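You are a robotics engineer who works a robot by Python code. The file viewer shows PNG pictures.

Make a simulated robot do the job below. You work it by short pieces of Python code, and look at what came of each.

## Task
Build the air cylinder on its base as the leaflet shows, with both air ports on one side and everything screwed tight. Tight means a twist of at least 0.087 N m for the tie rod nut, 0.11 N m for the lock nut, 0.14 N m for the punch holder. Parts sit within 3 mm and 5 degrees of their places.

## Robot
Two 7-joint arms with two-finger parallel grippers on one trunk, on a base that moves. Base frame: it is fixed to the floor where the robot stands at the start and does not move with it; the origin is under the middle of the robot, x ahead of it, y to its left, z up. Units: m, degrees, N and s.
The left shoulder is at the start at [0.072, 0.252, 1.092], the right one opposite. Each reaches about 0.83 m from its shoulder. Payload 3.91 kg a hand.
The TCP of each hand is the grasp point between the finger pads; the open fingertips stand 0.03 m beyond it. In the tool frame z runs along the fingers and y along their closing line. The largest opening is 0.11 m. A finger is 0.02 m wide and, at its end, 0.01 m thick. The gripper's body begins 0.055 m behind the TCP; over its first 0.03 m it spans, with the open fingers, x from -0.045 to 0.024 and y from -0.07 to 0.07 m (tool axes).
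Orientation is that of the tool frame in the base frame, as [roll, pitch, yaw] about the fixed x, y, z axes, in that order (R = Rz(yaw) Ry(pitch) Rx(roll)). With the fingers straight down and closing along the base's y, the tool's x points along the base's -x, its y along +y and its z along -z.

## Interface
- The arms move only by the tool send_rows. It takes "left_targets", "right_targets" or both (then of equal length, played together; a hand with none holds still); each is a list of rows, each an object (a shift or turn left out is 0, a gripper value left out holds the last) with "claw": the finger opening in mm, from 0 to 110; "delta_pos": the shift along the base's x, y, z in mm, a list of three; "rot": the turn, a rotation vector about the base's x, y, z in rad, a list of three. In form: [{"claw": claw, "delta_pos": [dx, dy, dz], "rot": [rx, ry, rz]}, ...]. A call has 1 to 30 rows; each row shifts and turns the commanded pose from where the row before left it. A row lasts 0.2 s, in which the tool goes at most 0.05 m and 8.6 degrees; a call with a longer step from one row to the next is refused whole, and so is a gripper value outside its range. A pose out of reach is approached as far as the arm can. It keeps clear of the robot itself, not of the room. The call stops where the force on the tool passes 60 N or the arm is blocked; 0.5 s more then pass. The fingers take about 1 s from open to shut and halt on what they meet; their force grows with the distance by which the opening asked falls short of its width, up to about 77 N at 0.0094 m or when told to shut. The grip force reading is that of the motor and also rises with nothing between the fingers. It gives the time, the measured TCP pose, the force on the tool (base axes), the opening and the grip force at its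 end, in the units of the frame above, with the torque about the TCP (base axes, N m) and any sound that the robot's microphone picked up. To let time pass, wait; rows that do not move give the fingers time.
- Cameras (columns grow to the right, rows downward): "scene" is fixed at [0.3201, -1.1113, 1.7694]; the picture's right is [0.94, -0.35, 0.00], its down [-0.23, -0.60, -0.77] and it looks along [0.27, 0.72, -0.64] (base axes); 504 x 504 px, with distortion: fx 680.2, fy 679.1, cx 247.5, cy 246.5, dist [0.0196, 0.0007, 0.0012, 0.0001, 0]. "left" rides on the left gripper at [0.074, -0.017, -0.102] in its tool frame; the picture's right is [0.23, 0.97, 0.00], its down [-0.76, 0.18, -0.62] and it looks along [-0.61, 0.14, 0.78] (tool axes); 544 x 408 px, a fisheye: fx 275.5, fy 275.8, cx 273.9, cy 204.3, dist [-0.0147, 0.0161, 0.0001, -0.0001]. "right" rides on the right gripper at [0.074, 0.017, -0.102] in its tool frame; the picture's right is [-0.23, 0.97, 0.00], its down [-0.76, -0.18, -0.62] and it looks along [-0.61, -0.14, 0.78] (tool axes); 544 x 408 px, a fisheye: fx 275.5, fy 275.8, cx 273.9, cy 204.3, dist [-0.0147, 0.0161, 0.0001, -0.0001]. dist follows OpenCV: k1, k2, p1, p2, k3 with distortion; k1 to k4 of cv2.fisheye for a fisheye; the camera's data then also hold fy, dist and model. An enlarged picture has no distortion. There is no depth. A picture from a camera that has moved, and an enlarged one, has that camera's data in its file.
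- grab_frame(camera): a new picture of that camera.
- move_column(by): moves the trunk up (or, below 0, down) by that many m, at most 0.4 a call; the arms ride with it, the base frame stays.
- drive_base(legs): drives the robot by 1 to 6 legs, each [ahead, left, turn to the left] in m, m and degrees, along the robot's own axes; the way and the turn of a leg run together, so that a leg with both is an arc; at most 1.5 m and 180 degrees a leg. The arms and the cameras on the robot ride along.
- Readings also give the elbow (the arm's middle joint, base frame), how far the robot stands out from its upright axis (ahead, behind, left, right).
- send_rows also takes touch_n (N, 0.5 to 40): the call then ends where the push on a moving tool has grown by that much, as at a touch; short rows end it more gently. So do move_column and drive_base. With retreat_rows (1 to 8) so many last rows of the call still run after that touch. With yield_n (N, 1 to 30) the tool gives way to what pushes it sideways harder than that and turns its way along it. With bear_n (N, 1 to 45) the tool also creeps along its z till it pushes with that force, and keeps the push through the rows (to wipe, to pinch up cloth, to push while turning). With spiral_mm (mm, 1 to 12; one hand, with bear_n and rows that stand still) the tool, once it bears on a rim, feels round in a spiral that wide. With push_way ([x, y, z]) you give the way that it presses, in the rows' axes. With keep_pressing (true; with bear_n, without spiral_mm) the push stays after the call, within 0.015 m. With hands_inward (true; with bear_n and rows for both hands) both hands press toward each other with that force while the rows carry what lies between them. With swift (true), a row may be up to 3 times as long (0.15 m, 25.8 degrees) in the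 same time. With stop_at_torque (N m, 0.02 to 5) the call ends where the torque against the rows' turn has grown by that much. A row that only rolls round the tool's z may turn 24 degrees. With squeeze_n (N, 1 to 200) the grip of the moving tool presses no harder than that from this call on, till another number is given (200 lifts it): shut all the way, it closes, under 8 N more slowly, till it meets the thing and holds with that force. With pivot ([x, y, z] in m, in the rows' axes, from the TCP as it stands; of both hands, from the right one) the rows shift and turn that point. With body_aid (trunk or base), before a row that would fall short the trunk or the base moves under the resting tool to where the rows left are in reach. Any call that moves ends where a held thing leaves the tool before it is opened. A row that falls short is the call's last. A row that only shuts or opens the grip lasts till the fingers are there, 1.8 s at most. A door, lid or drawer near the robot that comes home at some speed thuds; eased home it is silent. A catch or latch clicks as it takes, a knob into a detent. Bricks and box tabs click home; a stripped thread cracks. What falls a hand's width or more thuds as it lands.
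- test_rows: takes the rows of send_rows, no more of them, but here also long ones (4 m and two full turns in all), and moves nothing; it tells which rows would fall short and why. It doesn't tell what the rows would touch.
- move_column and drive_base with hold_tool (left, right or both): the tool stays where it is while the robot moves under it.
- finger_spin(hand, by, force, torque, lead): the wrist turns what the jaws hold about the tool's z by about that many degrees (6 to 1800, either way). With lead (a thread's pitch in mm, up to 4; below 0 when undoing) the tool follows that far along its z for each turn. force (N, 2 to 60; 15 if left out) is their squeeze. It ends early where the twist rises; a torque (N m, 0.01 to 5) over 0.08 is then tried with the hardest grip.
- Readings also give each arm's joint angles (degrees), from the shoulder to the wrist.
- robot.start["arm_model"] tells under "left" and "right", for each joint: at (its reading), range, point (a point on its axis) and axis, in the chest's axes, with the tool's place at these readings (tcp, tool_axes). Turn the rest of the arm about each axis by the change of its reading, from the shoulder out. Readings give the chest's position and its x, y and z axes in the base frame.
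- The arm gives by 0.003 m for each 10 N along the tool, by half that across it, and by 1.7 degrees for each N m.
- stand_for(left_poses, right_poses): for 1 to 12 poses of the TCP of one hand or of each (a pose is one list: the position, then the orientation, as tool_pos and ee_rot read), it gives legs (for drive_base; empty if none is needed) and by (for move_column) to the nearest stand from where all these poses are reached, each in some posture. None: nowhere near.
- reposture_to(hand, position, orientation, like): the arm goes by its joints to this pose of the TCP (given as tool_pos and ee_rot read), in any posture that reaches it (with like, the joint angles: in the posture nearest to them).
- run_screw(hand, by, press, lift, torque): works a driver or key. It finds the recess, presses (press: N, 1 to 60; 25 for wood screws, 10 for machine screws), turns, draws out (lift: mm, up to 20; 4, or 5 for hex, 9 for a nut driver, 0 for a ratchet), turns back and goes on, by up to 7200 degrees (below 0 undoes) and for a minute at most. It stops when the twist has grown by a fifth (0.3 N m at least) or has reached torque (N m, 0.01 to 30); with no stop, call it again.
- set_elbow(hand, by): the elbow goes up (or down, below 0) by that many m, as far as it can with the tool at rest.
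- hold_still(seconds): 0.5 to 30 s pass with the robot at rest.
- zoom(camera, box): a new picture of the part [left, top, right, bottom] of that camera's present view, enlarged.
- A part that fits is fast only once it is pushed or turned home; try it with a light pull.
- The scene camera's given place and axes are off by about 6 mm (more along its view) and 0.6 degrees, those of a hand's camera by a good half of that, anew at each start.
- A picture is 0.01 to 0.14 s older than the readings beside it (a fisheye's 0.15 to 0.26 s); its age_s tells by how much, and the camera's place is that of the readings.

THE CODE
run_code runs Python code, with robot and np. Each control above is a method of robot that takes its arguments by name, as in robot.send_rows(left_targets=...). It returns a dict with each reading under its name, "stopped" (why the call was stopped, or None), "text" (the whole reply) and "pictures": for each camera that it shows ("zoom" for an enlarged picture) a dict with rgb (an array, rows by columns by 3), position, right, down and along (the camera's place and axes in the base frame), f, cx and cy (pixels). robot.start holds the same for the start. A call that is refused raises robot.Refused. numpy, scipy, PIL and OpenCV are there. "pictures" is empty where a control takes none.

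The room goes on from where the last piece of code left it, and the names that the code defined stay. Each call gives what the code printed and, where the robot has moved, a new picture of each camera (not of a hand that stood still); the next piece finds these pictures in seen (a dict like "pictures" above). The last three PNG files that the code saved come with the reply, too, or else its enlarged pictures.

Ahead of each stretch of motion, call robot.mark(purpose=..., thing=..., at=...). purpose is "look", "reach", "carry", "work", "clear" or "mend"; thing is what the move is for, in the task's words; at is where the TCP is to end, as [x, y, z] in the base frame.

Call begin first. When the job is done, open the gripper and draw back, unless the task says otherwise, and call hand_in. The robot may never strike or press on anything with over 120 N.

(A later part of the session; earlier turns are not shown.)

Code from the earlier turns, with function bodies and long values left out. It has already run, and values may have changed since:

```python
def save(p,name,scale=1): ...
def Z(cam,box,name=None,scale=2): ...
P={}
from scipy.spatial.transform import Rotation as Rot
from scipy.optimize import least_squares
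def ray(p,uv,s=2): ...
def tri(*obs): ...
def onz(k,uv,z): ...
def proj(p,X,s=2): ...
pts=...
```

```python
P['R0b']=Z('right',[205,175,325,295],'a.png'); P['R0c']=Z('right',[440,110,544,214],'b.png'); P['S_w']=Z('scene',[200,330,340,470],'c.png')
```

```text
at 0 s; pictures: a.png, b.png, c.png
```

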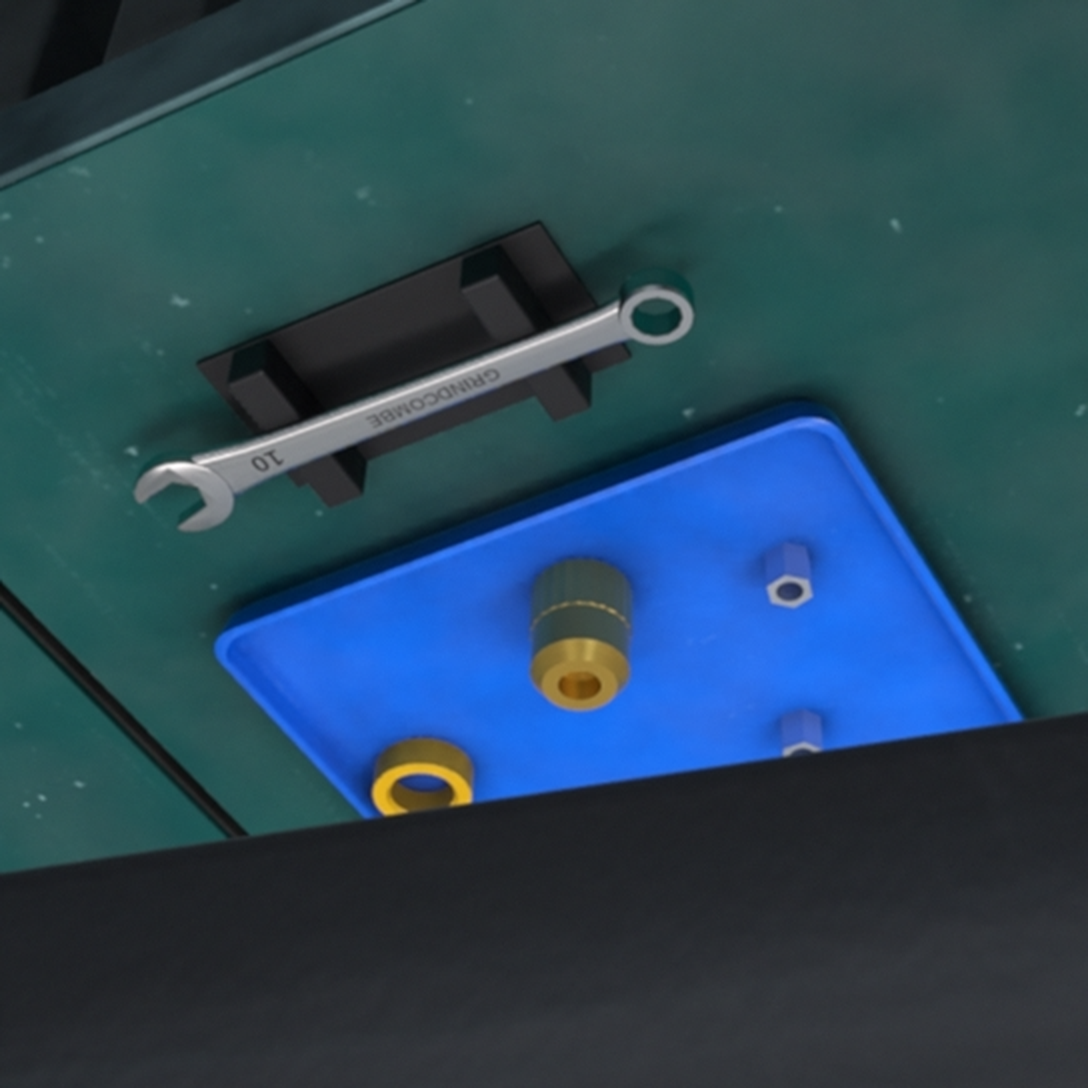

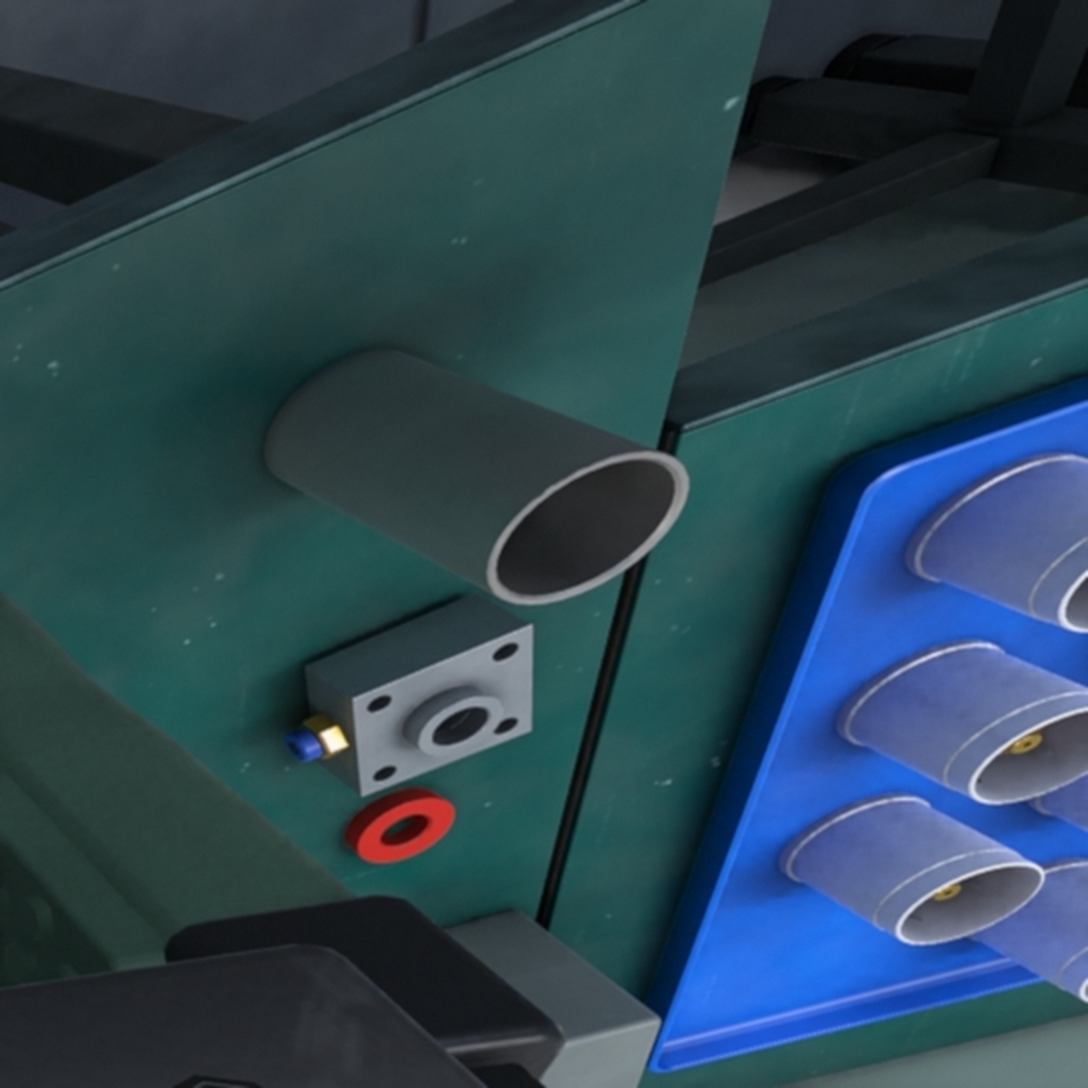

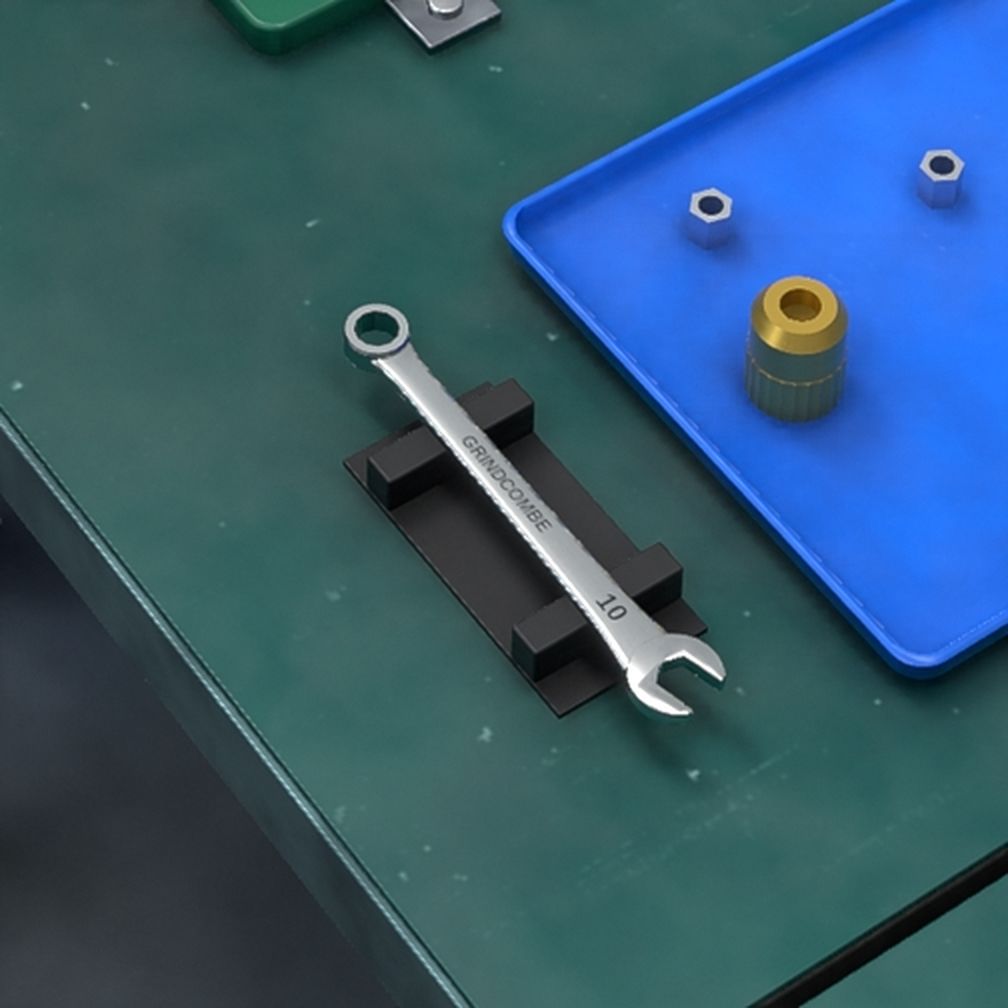

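```python
P['S_rh']=Z('scene',[20,180,160,320],'a.png'); P['S_lh']=Z('scene',[25,5,155,135],'b.png'); P['R0f']=Z('right',[80,0,490,408],'c.png')
```

```text
at 0 s; pictures: a.png, b.png, c.png
```

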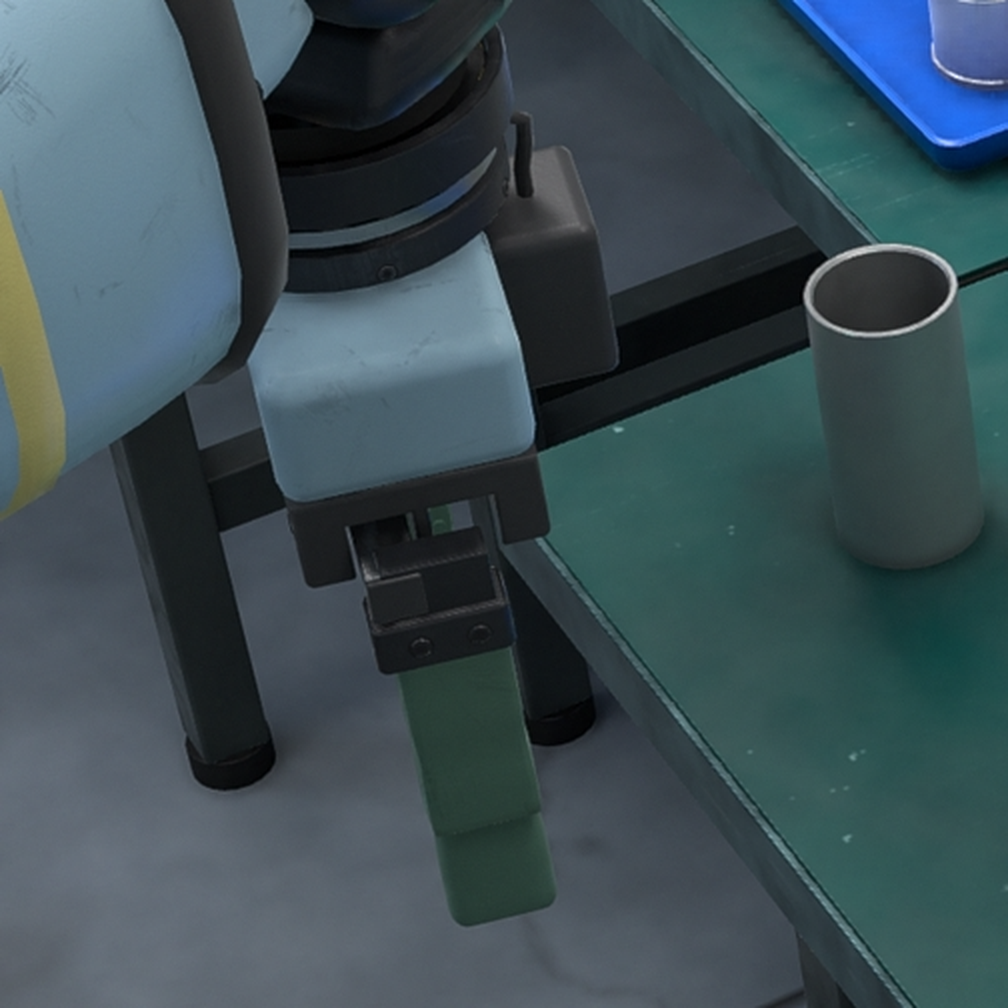

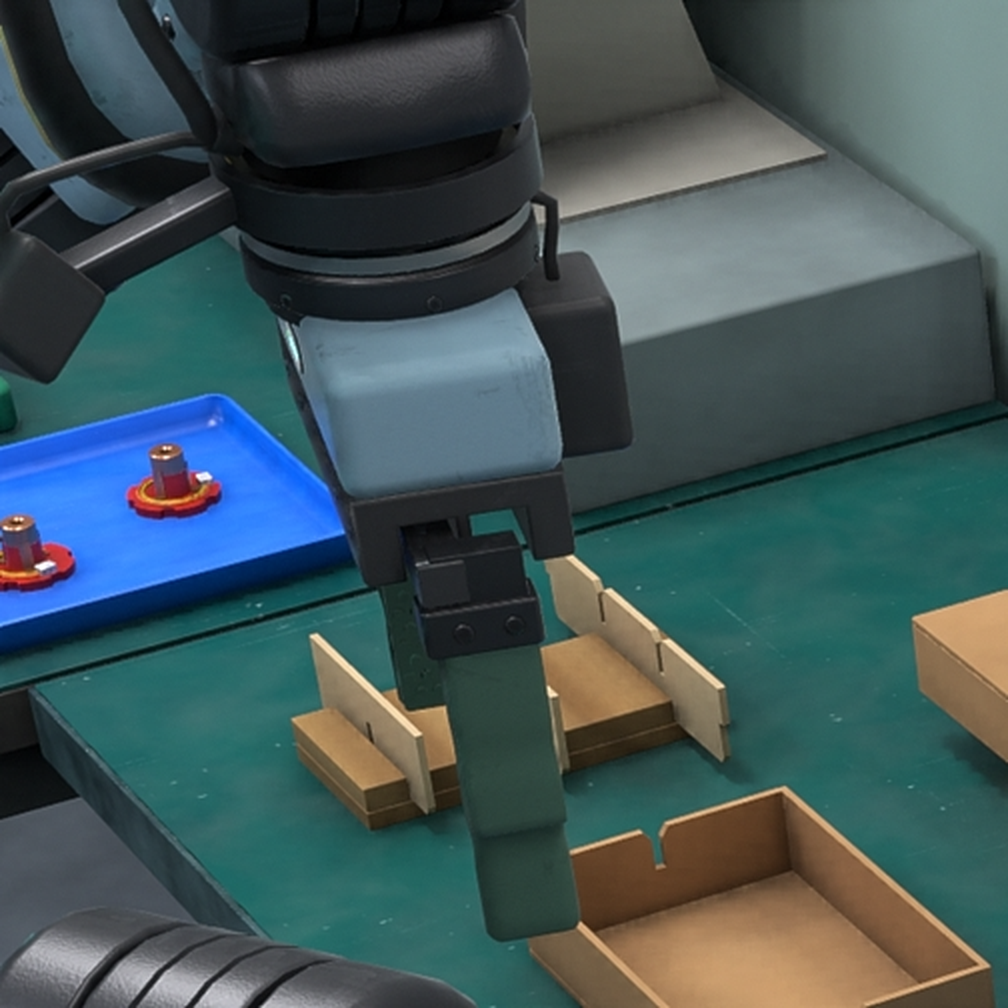

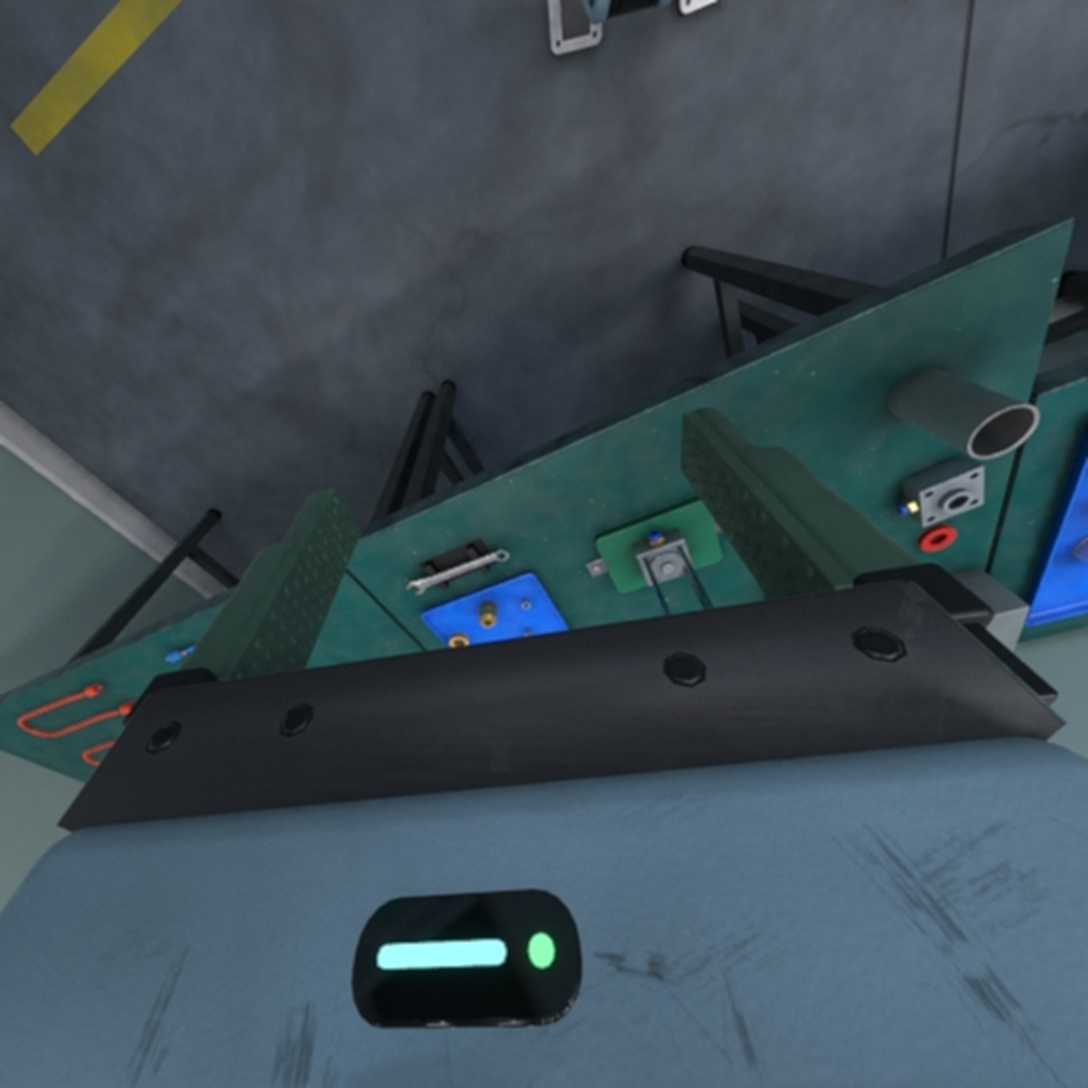

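```python
CAMI={'S':0,'L':1,'R':2}
CAL=np.zeros((3,6))   # rotvec (cam frame), translation (cam frame)
def camof(k,cal=None):
    p=P[k]; c=(CAL if cal is None else cal)[CAMI[k[0]]]
    R0=np.stack([p['right'],p['down'],p['along']],1)
    U,_,Vt=np.linalg.svd(R0); R0=U@Vt
    return np.array(p['position'])+R0@c[3:], R0@Rot.from_rotvec(c[:3]).as_matrix()
def ray(k,uv,s=2,cal=None):
    p=P[k];o,R=camof(k,cal)
    u=(uv[0]+.5)/s-.5; v=(uv[1]+.5)/s-.5
    d=R@np.array([(u-p['cx'])/p['f'],(v-p['cy'])/p['f'],1]);return o,d/np.linalg.norm(d)
def proj(k,X,s=2,cal=None):
    p=P[k];o,R=camof(k,cal);d=(np.array(X)-o)@R
    return np.stack([(d[...,0]/d[...,2]*p['f']+p['cx']+.5)*s-.5,(d[...,1]/d[...,2]*p['f']+p['cy']+.5)*s-.5],-1)
def tri(*obs):
    A=np.zeros((3,3));b=np.zeros(3);rs=[]
    for k,uv in obs:
        o,d=ray(k,uv);M=np.eye(3)-np.outer(d,d);A+=M;b+=M@o;rs.append((o,M))
    x=np.linalg.solve(A,b)
    return x,[round(float(np.linalg.norm(M@(x-o)))*1000,1) for o,M in rs]
def onz(k,uv,z):
    o,d=ray(k,uv);return o+d*(z-o[2])/d[2]
pts['tube'].append(('R0c',(587,526)));pts['capboss'].append(('R0c',(460,726)))
pts['caph1'].append(('R0c',(505,651)));pts['caph2'].append(('R0c',(379,704)));pts['caph3'].append(('R0c',(385,773)));pts['caph4'].append(('R0c',(507,725)))
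pts['ringL'].append(('R0c',(405,829)));pts['punch']+= [('R0b',(580,684)),('S_w',(800,302))];pts['n1']+=[('R0b',(789,590)),('S_w',(711,205))]
pts['yellow'].append(('R0b',(422,794)))
pts['speck3']=[('S_left',(330,702)),('L0a',(534,437)),('R0c',(186,641))]
pts['speck4']=[('S_left',(357,694)),('L0a',(567,422)),('R0c',(212,625))]
del pts['speck3'],pts['speck4']
pts['speck3']=[('L0a',(534,437)),('R0c',(186,641))]
pts['wring']=[('R0b',(657,314)),('S_w',(377,326)),('L0b',(455,317))]
pts['wb1']=[('R0b',(541,221)),('S_w',(343,463)),('L0b',(415,254))]
pts['wb2']=[('R0b',(196,361)),('S_w',(560,714)),('L0b',(216,260))]
pts['speck5']=[('R0b',(179,301)),('S_w',(486,734)),('L0b',(206,216))]
pts['speck6']=[('R0b',(896,225)),('S_w',(312,223)),('L0b',(610,338))]
pts['speck7']=[('R0b',(688,413)),('S_w',(552,337))]
pts['speck8']=[('R0a',(131,219)),('S_w',(85,105)),('L0b',(726,275))]
pts['speck9']=[('R0a',(574,802)),('S_base',(940,534))]
pts['speck10']=[('R0a',(59,645)),('S_w',(495,69))]
def BA(pts,extra=None,verbose=True,posesig=None):
    global CAL,X,ZT
    names=list(pts); X0=np.array([tri(*pts[n])[0] for n in names])
    keys=sorted({k for n in names for k,_ in pts[n]})
    ob={k:([i for i,n in enumerate(names) for kk,uv in pts[n] if kk==k],np.array([uv for n in names for kk,uv in pts[n] if kk==k],float)) for k in keys}
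    sig=np.array([[.0105/1.5]*3+[.005,.005,.01],[.006/1.5]*3+[.0025,.0025,.004],[.006/1.5]*3+[.0025,.0025,.004]])
    sp=[i for i,n in enumerate(names) if n.startswith('speck')]
    def f(v):
        cal=v[:18].reshape(3,6);zt=v[18];X=v[19:].reshape(-1,3)
        r=[(cal/sig).ravel(),(X[sp,2]-zt)/.0002]
        for k in keys: r.append(((proj(k,X[ob[k][0]],cal=cal)-ob[k][1])/1.5).ravel())
        if extra: r.append(np.array(extra(dict(zip(names,X)),cal,zt)))
        return np.concatenate(r)
    s=least_squares(f,np.r_[CAL.ravel(),.79,X0.ravel()],loss='soft_l1',x_scale=.001)
    CAL=s.x[:18].reshape(3,6);ZT=s.x[18];X=dict(zip(names,s.x[19:].reshape(-1,3)))
    cov=np.linalg.inv(s.jac.T@s.jac);sd=np.sqrt(np.diag(cov))
    print('cost',s.cost,'zt',ZT,sd[18]);print(CAL);print(sd[:18].reshape(3,6))
    if verbose:
        for i,n in enumerate(names): print(n,X[n],[(k,round(float(np.linalg.norm(proj(k,X[n])-uv)),1)) for k,uv in pts[n]])
BA(pts)
```

```text
cost 16.159103374313105 zt 0.8028968964731428 0.004846584622128605
[[ 0.0041 -0.0087  0.001  -0.0044  0.0002  0.0062]
 [-0.0021  0.0014 -0.0009  0.0011  0.002  -0.001 ]
 [ 0.0006 -0.0038 -0.001  -0.0022 -0.0004  0.0034]]
[[0.0021 0.0033 0.0028 0.0048 0.0035 0.0094]
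 [0.0029 0.003  0.0025 0.0025 0.0025 0.0033]
 [0.0027 0.0027 0.0023 0.0027 0.0021 0.0033]]
tube [0.4996 0.046  0.8924] [('S_left', 1.9), ('L0a', 0.5), ('R0c', 1.8)]
capboss [0.6138 0.0974 0.8386] [('S_left', 0.8), ('L0a', 0.7), ('R0c', 0.4)]
caph1 [0.5891 0.1079 0.8312] [('S_left', 0.9), ('L0a', 0.7), ('R0c', 0.7)]
caph2 [0.6031 0.073  0.8307] [('S_left', 0.7), ('L0a', 0.3), ('R0c', 1.2)]
caph3 [0.6381 0.0867 0.831 ] [('S_left', 0.3), ('L0a', 0.2), ('R0c', 0.1)]
caph4 [0.6239 0.1215 0.8316] [('S_left', 0.4), ('L0a', 0.2), ('R0c', 0.5)]
ringL [0.6917 0.1268 0.8106] [('S_left', 0.9), ('L0a', 0.3), ('R0c', 0.5)]
speck1 [0.7044 0.0829 0.8029] [('S_left', 0.7), ('L0a', 0.6)]
speck2 [ 0.6005 -0.0404  0.8029] [('S_left', 0.6), ('L0a', 0.5)]
stand1 [0.6583 0.0152 0.8058] [('S_left', 0.5), ('L0a', 0.4)]
stand2 [ 0.7642 -0.0491  0.8072] [('S_left', 0.5), ('L0a', 0.5)]
boss [ 0.6314 -0.191   0.8466] [('S_base', 0.6), ('R0a', 0.6)]
bolt1 [ 0.6501 -0.265   0.8092] [('S_base', 0.3), ('R0a', 0.1), ('L0b', 0.6)]
bolt2 [ 0.6133 -0.1152  0.808 ] [('S_base', 0.1), ('L0b', 0.3)]
c1 [ 0.6137 -0.2216  0.8372] [('S_base', 0.6), ('R0a', 1.0), ('L0b', 1.4)]
c2 [ 0.6007 -0.1717  0.8378] [('S_base', 2.3), ('R0a', 1.5)]
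c3 [ 0.6632 -0.2096  0.8379] [('S_base', 0.3), ('R0a', 0.3)]
rodtop [ 0.6185 -0.2128  0.9613] [('S_base', 0.2), ('L0b', 0.3)]
punch [ 0.6847 -0.4132  0.8369] [('S_tray', 0.1), ('L0b', 1.5), ('R0b', 1.5), ('S_w', 1.4)]
yellow [ 0.7407 -0.47    0.8148] [('S_tray', 0.1), ('L0b', 0.2), ('R0b', 0.0)]
n1 [ 0.6846 -0.3619  0.8174] [('S_tray', 0.4), ('L0b', 0.7), ('R0b', 0.7), ('S_w', 0.4)]
n2 [ 0.7448 -0.3702  0.8174] [('S_tray', 0.2), ('L0b', 0.4)]
speck3 [0.5803 0.0197 0.8029] [('L0a', 0.2), ('R0c', 0.5)]
wring [ 0.5904 -0.3725  0.8217] [('R0b', 1.8), ('S_w', 1.7), ('L0b', 1.0)]
wb1 [ 0.5733 -0.3949  0.8037] [('R0b', 1.1), ('S_w', 0.9), ('L0b', 0.5)]
wb2 [ 0.5949 -0.4813  0.8044] [('R0b', 3.3), ('S_w', 0.8), ('L0b', 2.6)]
speck5 [ 0.5774 -0.4793  0.8029] [('R0b', 0.1), ('S_w', 0.2), ('L0b', 0.3)]
speck6 [ 0.5926 -0.32    0.8029] [('R0b', 0.5), ('S_w', 1.2), ('L0b', 1.0)]
speck7 [ 0.6361 -0.3759  0.8029] [('R0b', 0.9), ('S_w', 1.0)]
speck8 [ 0.5506 -0.2615  0.8029] [('R0a', 0.6), ('S_w', 1.1), ('L0b', 0.3)]
speck9 [ 0.7309 -0.1787  0.8029] [('R0a', 0.3), ('S_base', 0.3)]
speck10 [ 0.6559 -0.2871  0.8029] [('R0a', 0.6), ('S_w', 0.7)]
at 0 s; pictures: none, as the robot has not moved
```

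```python
print('ringR',onz('S_tray',(386,146),ZT+.008),'OD',np.linalg.norm(onz('S_tray',(335,146),ZT+.008)-onz('S_tray',(438,146),ZT+.008)),'ID',np.linalg.norm(onz('S_tray',(361,146),ZT+.008)-onz('S_tray',(412,146),ZT+.008)))
print('n3',onz('S_tray',(598,351),.8174),'n4',onz('S_tray',(704,346),.8174),'lock',onz('S_tray',(804,482),.815))
for uv in [(349,61),(461,170),(634,94)]: print('rod',onz('S_base',uv,.9613))
print('tube OD',np.linalg.norm(onz('L0a',(585,274),.8924)-onz('L0a',(810,274),.8924)))
# piston
c=(X['stand1']+X['stand2'])/2;print('stand c',c)
def height(k,uv,xy):
    o,d=ray(k,uv);t=((np.array(xy[:2])-o[:2])@d[:2])/(d[:2]@d[:2]);return o+t*d
for uv in [(766,308),(767,372),(768,635)]: print('piston',height('S_left',uv,c))
print('edge',onz('L0b',(0,98),ZT),onz('L0b',(1080,86),ZT))
print('legs',onz('R0f',(690,260),0),onz('R0f',(447,387),0),'base front',onz('R0f',(575,50),0.05))
print('shelf',onz('S_tray',(440,0),ZT),onz('S_tray',(1005,485),ZT),onz('S_left',(692,335),ZT),height('S_left',(692,178),onz('S_left',(692,335),ZT)))
for h,k,uvs in [('right','S_rh',[(455,925),(556,905)]),('left','S_lh',[(490,942),(580,928)])]:
    t=np.array(robot.start[h+'_tool_pos'])
    print(h,proj(k,[t+[-.01,-.065,-.03],t+[.01,-.065,-.03]]),uvs)
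yw=180+13.7
Lp=[[.4996,.046,.9,180,0,yw],[.6138,.0974,.84,180,0,yw+90],[.6917,.1268,.835,180,0,yw],[.711,-.017,.98,180,0,yw],[.631,-.191,1.17,180,0,yw],[.631,-.191,.93,180,0,yw]]
Rp=[[.631,-.191,1.1,180,0,yw],[.631,-.191,.91,180,0,yw],[.79,-.25,.835,180,0,yw],[.855,-.38,.835,180,0,yw],[.86,-.44,.835,180,0,yw],[.7407,-.47,.835,180,0,yw]]
print(robot.stand_for(left_poses=Lp,right_poses=Rp))
```

```text
ringR [ 0.8015 -0.25    0.8109] OD 0.03451618058698084 ID 0.017090535848348763
n3 [ 0.8209 -0.3626  0.8174] n4 [ 0.8532 -0.3724  0.8174] lock [ 0.8557 -0.4309  0.815 ]
rod [ 0.6095 -0.1764  0.9613]
rod [ 0.6185 -0.2128  0.9613]
rod [ 0.6552 -0.2038  0.9613]
tube OD 0.044305453999280146
stand c [ 0.7113 -0.017   0.8065]
piston [ 0.7114 -0.017   0.9615]
piston [ 0.7115 -0.0171  0.9358]
piston [ 0.7111 -0.0169  0.8234]
edge [ 0.5466 -0.5401  0.8029] [ 0.4397 -0.1068  0.8029]
legs [0.4804 0.1116 0.    ] [ 0.6316 -0.5323  0.    ] base front [ 0.0971 -0.1198  0.05  ]
shelf [ 0.855  -0.1833  0.8029] [ 0.9201 -0.4452  0.8029] [0.7558 0.1907 0.8029] [0.7571 0.1903 0.8753]
right [[477.2187 935.0512]
 [578.176  909.8483]] [(455, 925), (556, 905)]
left [[511.394  947.5317]
 [599.4137 931.7389]] [(490, 942), (580, 928)]
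{'stopped': None, 'text': 'legs: [[0.225, -0.225, 0.0], [0.0, 0.0, 15.0]]\nby: 0.0', 'legs': [[0.225, -0.225, 0.0], [0.0, 0.0, 15.0]], 'by': 0.0, 'pictures': {}}
at 0 s; pictures: scene
```

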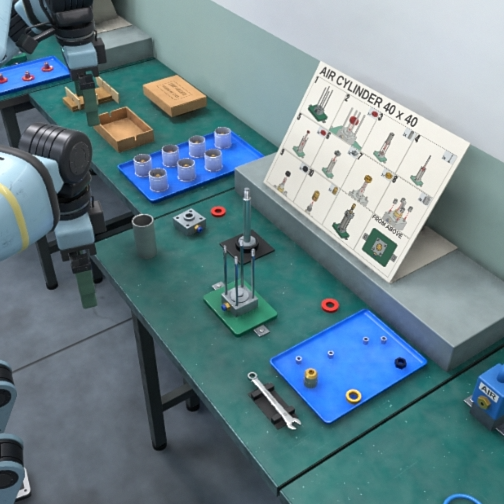

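```python
ST=dict(robot.start)
def upd(r,show=True,hands=('left','right')):
    ST.update({k:v for k,v in r.items() if k not in('pictures',)})
    if show:
        print('t',r.get('time'),'stopped:',r.get('stopped'))
        for h in hands:
            if h+'_tool_pos' in r: print(' ',h,r[h+'_tool_pos'],r[h+'_ee_rot'],'F',r.get(h+'_contact_force'),'T',r.get(h+'_ft_torque'),'open',r.get(h+'_opening'),'grip',r.get(h+'_grip_force'),'q',r.get(h+'_joint angles'))
        ex={k:v for k,v in r.items() if k not in robot.start}
        if ex: print('  extra',ex)
    return r
robot.mark(purpose='reach',thing='air cylinder parts on the bench',at=[0.627,-0.127,1.198])
r=upd(robot.drive_base(legs=[[0.183,-0.294,13.8]]));print(r['text'])
```

```text
t 3.1 stopped: None
  left [0.6195, -0.1176, 1.1989] [180.0, 0.0, -166.1] F [-0.1, -0.2, 0.0] T [-0.05, 0.01, 0.03] open 0.1099 grip 0.1 q [146.6, 14.3, -71.1, 85.5, -64.0, 115.2, -98.4]
  right [0.6231, -0.4856, 1.113] [-179.9, -0.1, -166.1] F [1.2, 0.2, -0.7] T [-0.01, -0.04, 0.0] open 0.11 grip 0.0 q [23.4, 121.8, 34.8, 124.4, -49.6, 91.1, -133.3]
time: 3.1
left_tool_pos: [0.6195, -0.1176, 1.1989]
left_ee_rot: [180.0, 0.0, -166.1]
left_contact_force: [-0.1, -0.2, 0.0]
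left_ft_torque: [-0.05, 0.01, 0.03]
left_opening: 0.1099
left_grip_force: 0.1
left_joint angles: [146.6, 14.3, -71.1, 85.5, -64.0, 115.2, -98.4]
left_elbow: [0.488, 0.1221, 1.2469]
right_tool_pos: [0.6231, -0.4856, 1.113]
right_ee_rot: [-179.9, -0.1, -166.1]
right_contact_force: [1.2, 0.2, -0.7]
right_ft_torque: [-0.01, -0.04, 0.0]
right_opening: 0.11
right_grip_force: 0.0
right_joint angles: [23.4, 121.8, 34.8, 124.4, -49.6, 91.1, -133.3]
right_elbow: [0.4539, -0.7431, 1.2762]
trunk travel left (down, up): [-0.356, 0.158]
robot x, y, heading: [0.2138, -0.2585, 13.9]
stands out: [0.477, 0.305, 0.379, 0.605]
chest position: [0.2642, -0.2467, 1.1009]
chest axes: [[0.8381, 0.2066, -0.5049], [-0.2394, 0.9709, -0.0002], [0.4901, 0.1211, 0.8632]]
at 3 s; pictures: scene, right, left
```

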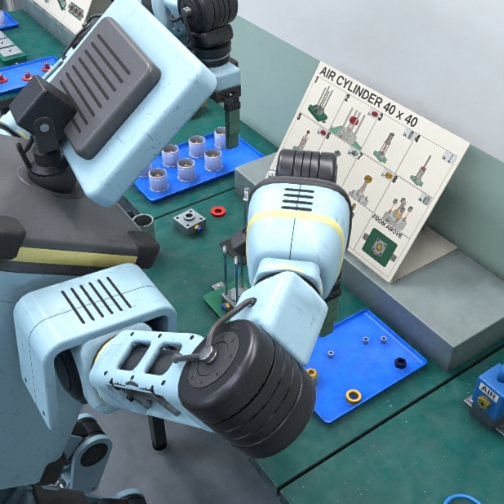

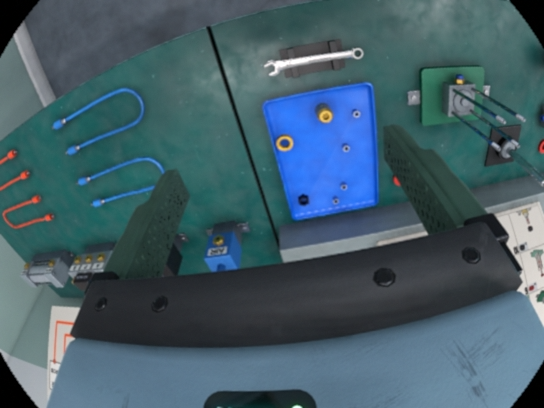

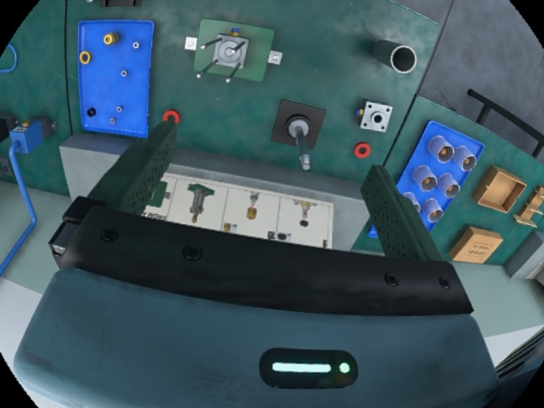

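```python
def rawpix(p,Xw):
    d=np.array(Xw)-p['position'];x,y,z=d@p['right'],d@p['down'],d@p['along']
    if p.get('model')=='fisheye':
        rr=np.hypot(x,y);th=np.arctan2(rr,z);k=p['dist'];td=th*(1+k[0]*th**2+k[1]*th**4+k[2]*th**6+k[3]*th**8)
        return np.array([p['f']*td*x/rr+p['cx'],p['fy']*td*y/rr+p['cy']])
    return np.array([p['f']*x/z+p['cx'],p['f']*y/z+p['cy']])
CN={'S':'scene','L':'left','R':'right'}
def ZP(key,Xw,size,name=None,scale=2):
    cam=CN[key[0]];p=robot.grab_frame(camera=cam)['pictures'][cam]
    c=rawpix(p,Xw)
    if cam=='scene': c=c+np.array([7,4])*0
    h=size/2/np.linalg.norm(np.array(Xw)-p['position'])*p['f']
    H,W=p['rgb'].shape[:2]
    h=min(h,H/2)
    c=np.clip(c,[h,h],[W-h,H-h])
    P[key]=Z(cam,[float(c[0]-h),float(c[1]-h),float(c[0]+h),float(c[1]+h)],name,scale)
    if cam!='scene': P[key]['tcp']=np.array(ST[cam+'_tool_pos']);P[key]['rot']=np.array(ST[cam+'_ee_rot'])
    return P[key]
ZP('L1a',[.632,-.19,.88],.14,'a.png');ZP('R1a',[.632,-.19,.87],.19,'b.png');ZP('R1b',[.76,-.40,.81],.22,'c.png')
```

```text
at 3 s; pictures: a.png, b.png, c.png
```

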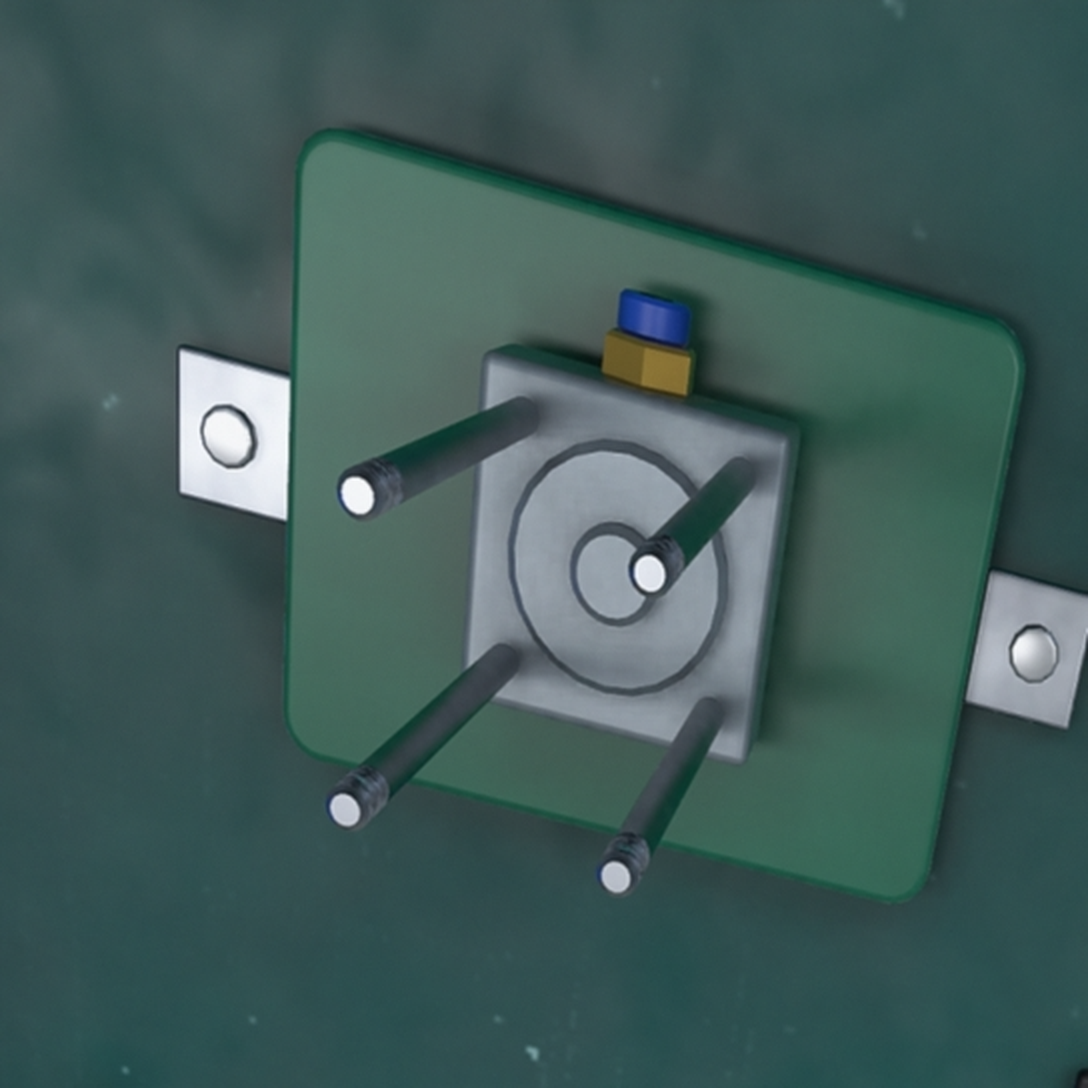

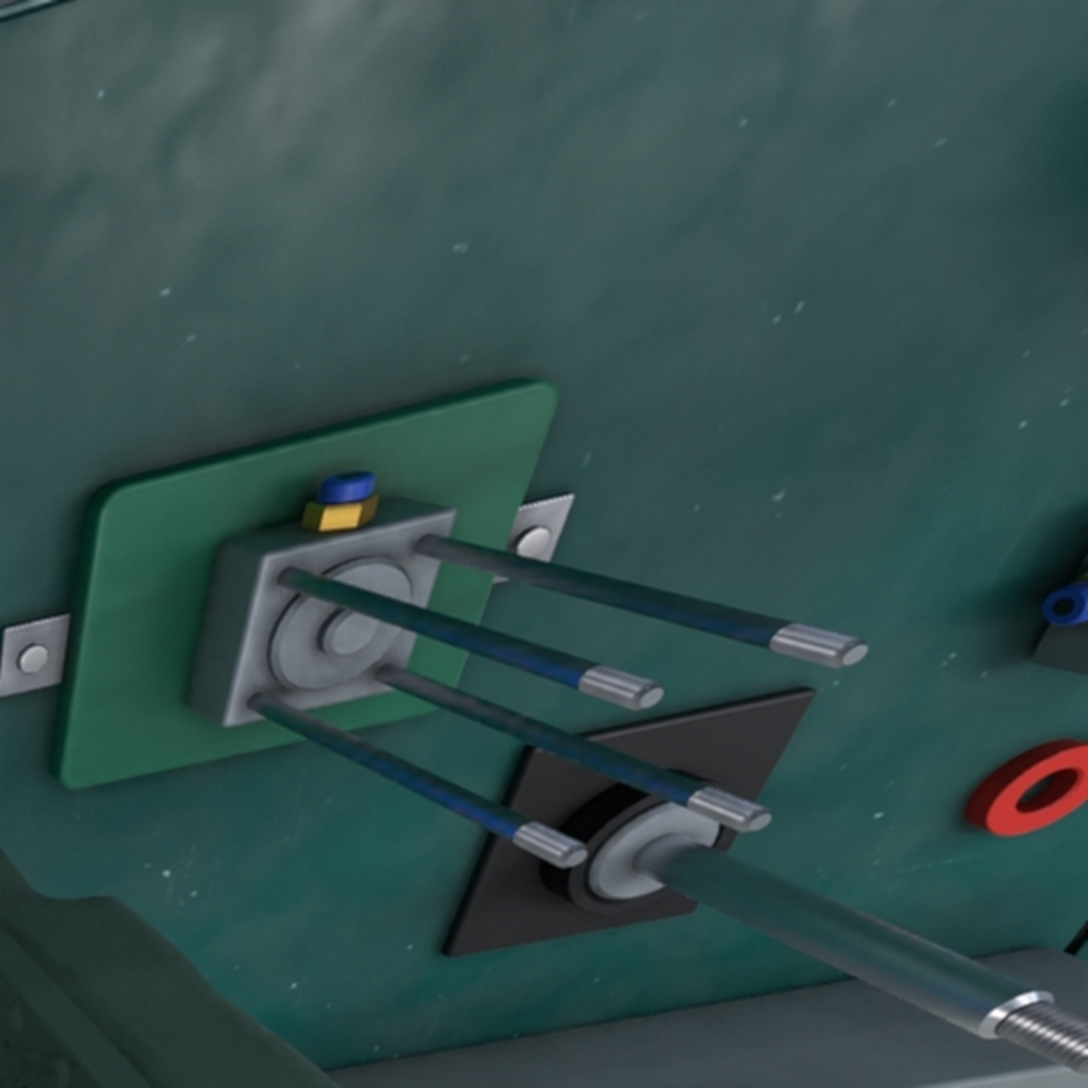

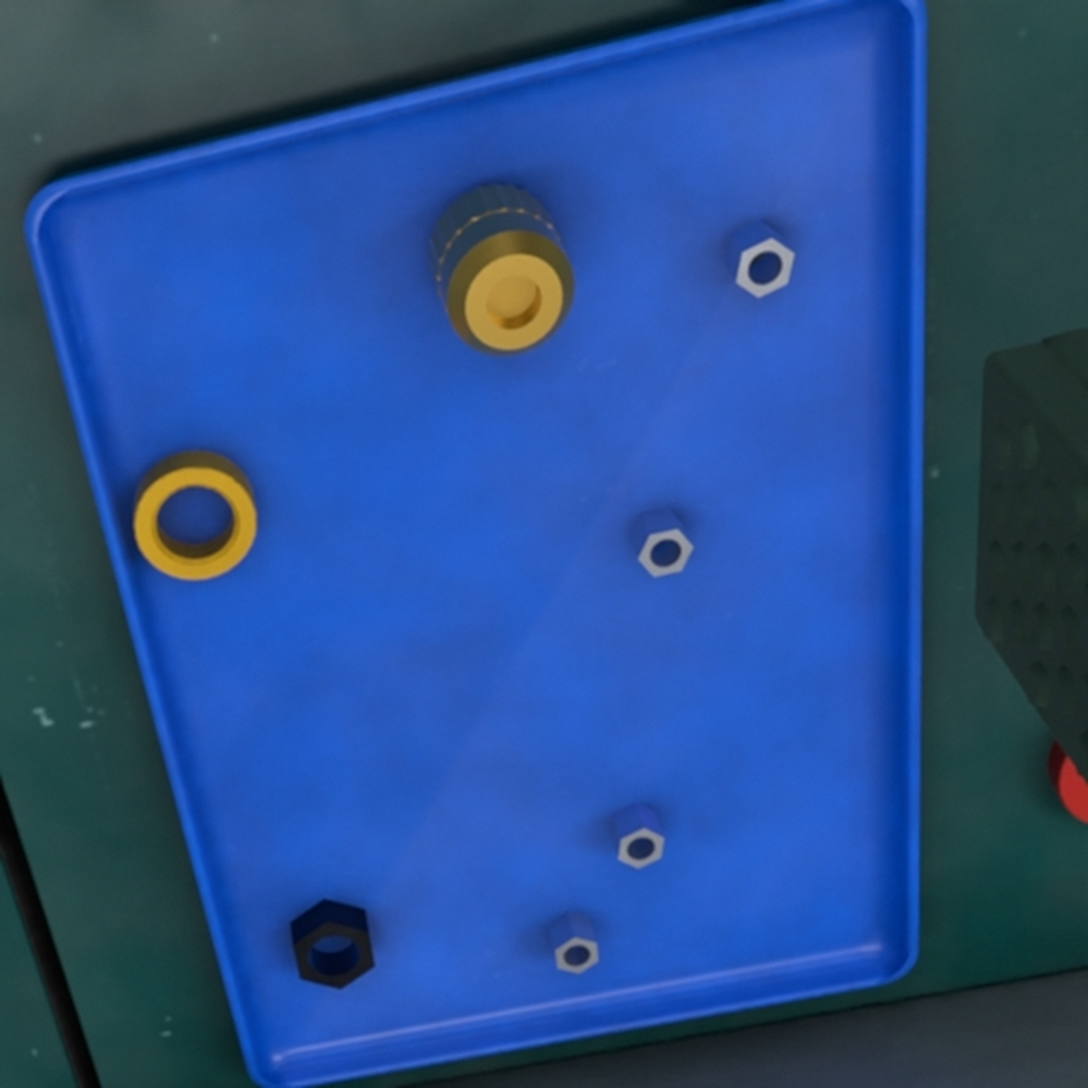

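```python
ZP('L1b',[.64,.05,.84],.30,'a.png');ZP('L1c',[.78,-.35,.81],.28,'b.png');ZP('S1h',np.array(ST['left_tool_pos'])+[0,0,0.0],.16,'c.png')
```

```text
at 3 s; pictures: a.png, b.png, c.png
```

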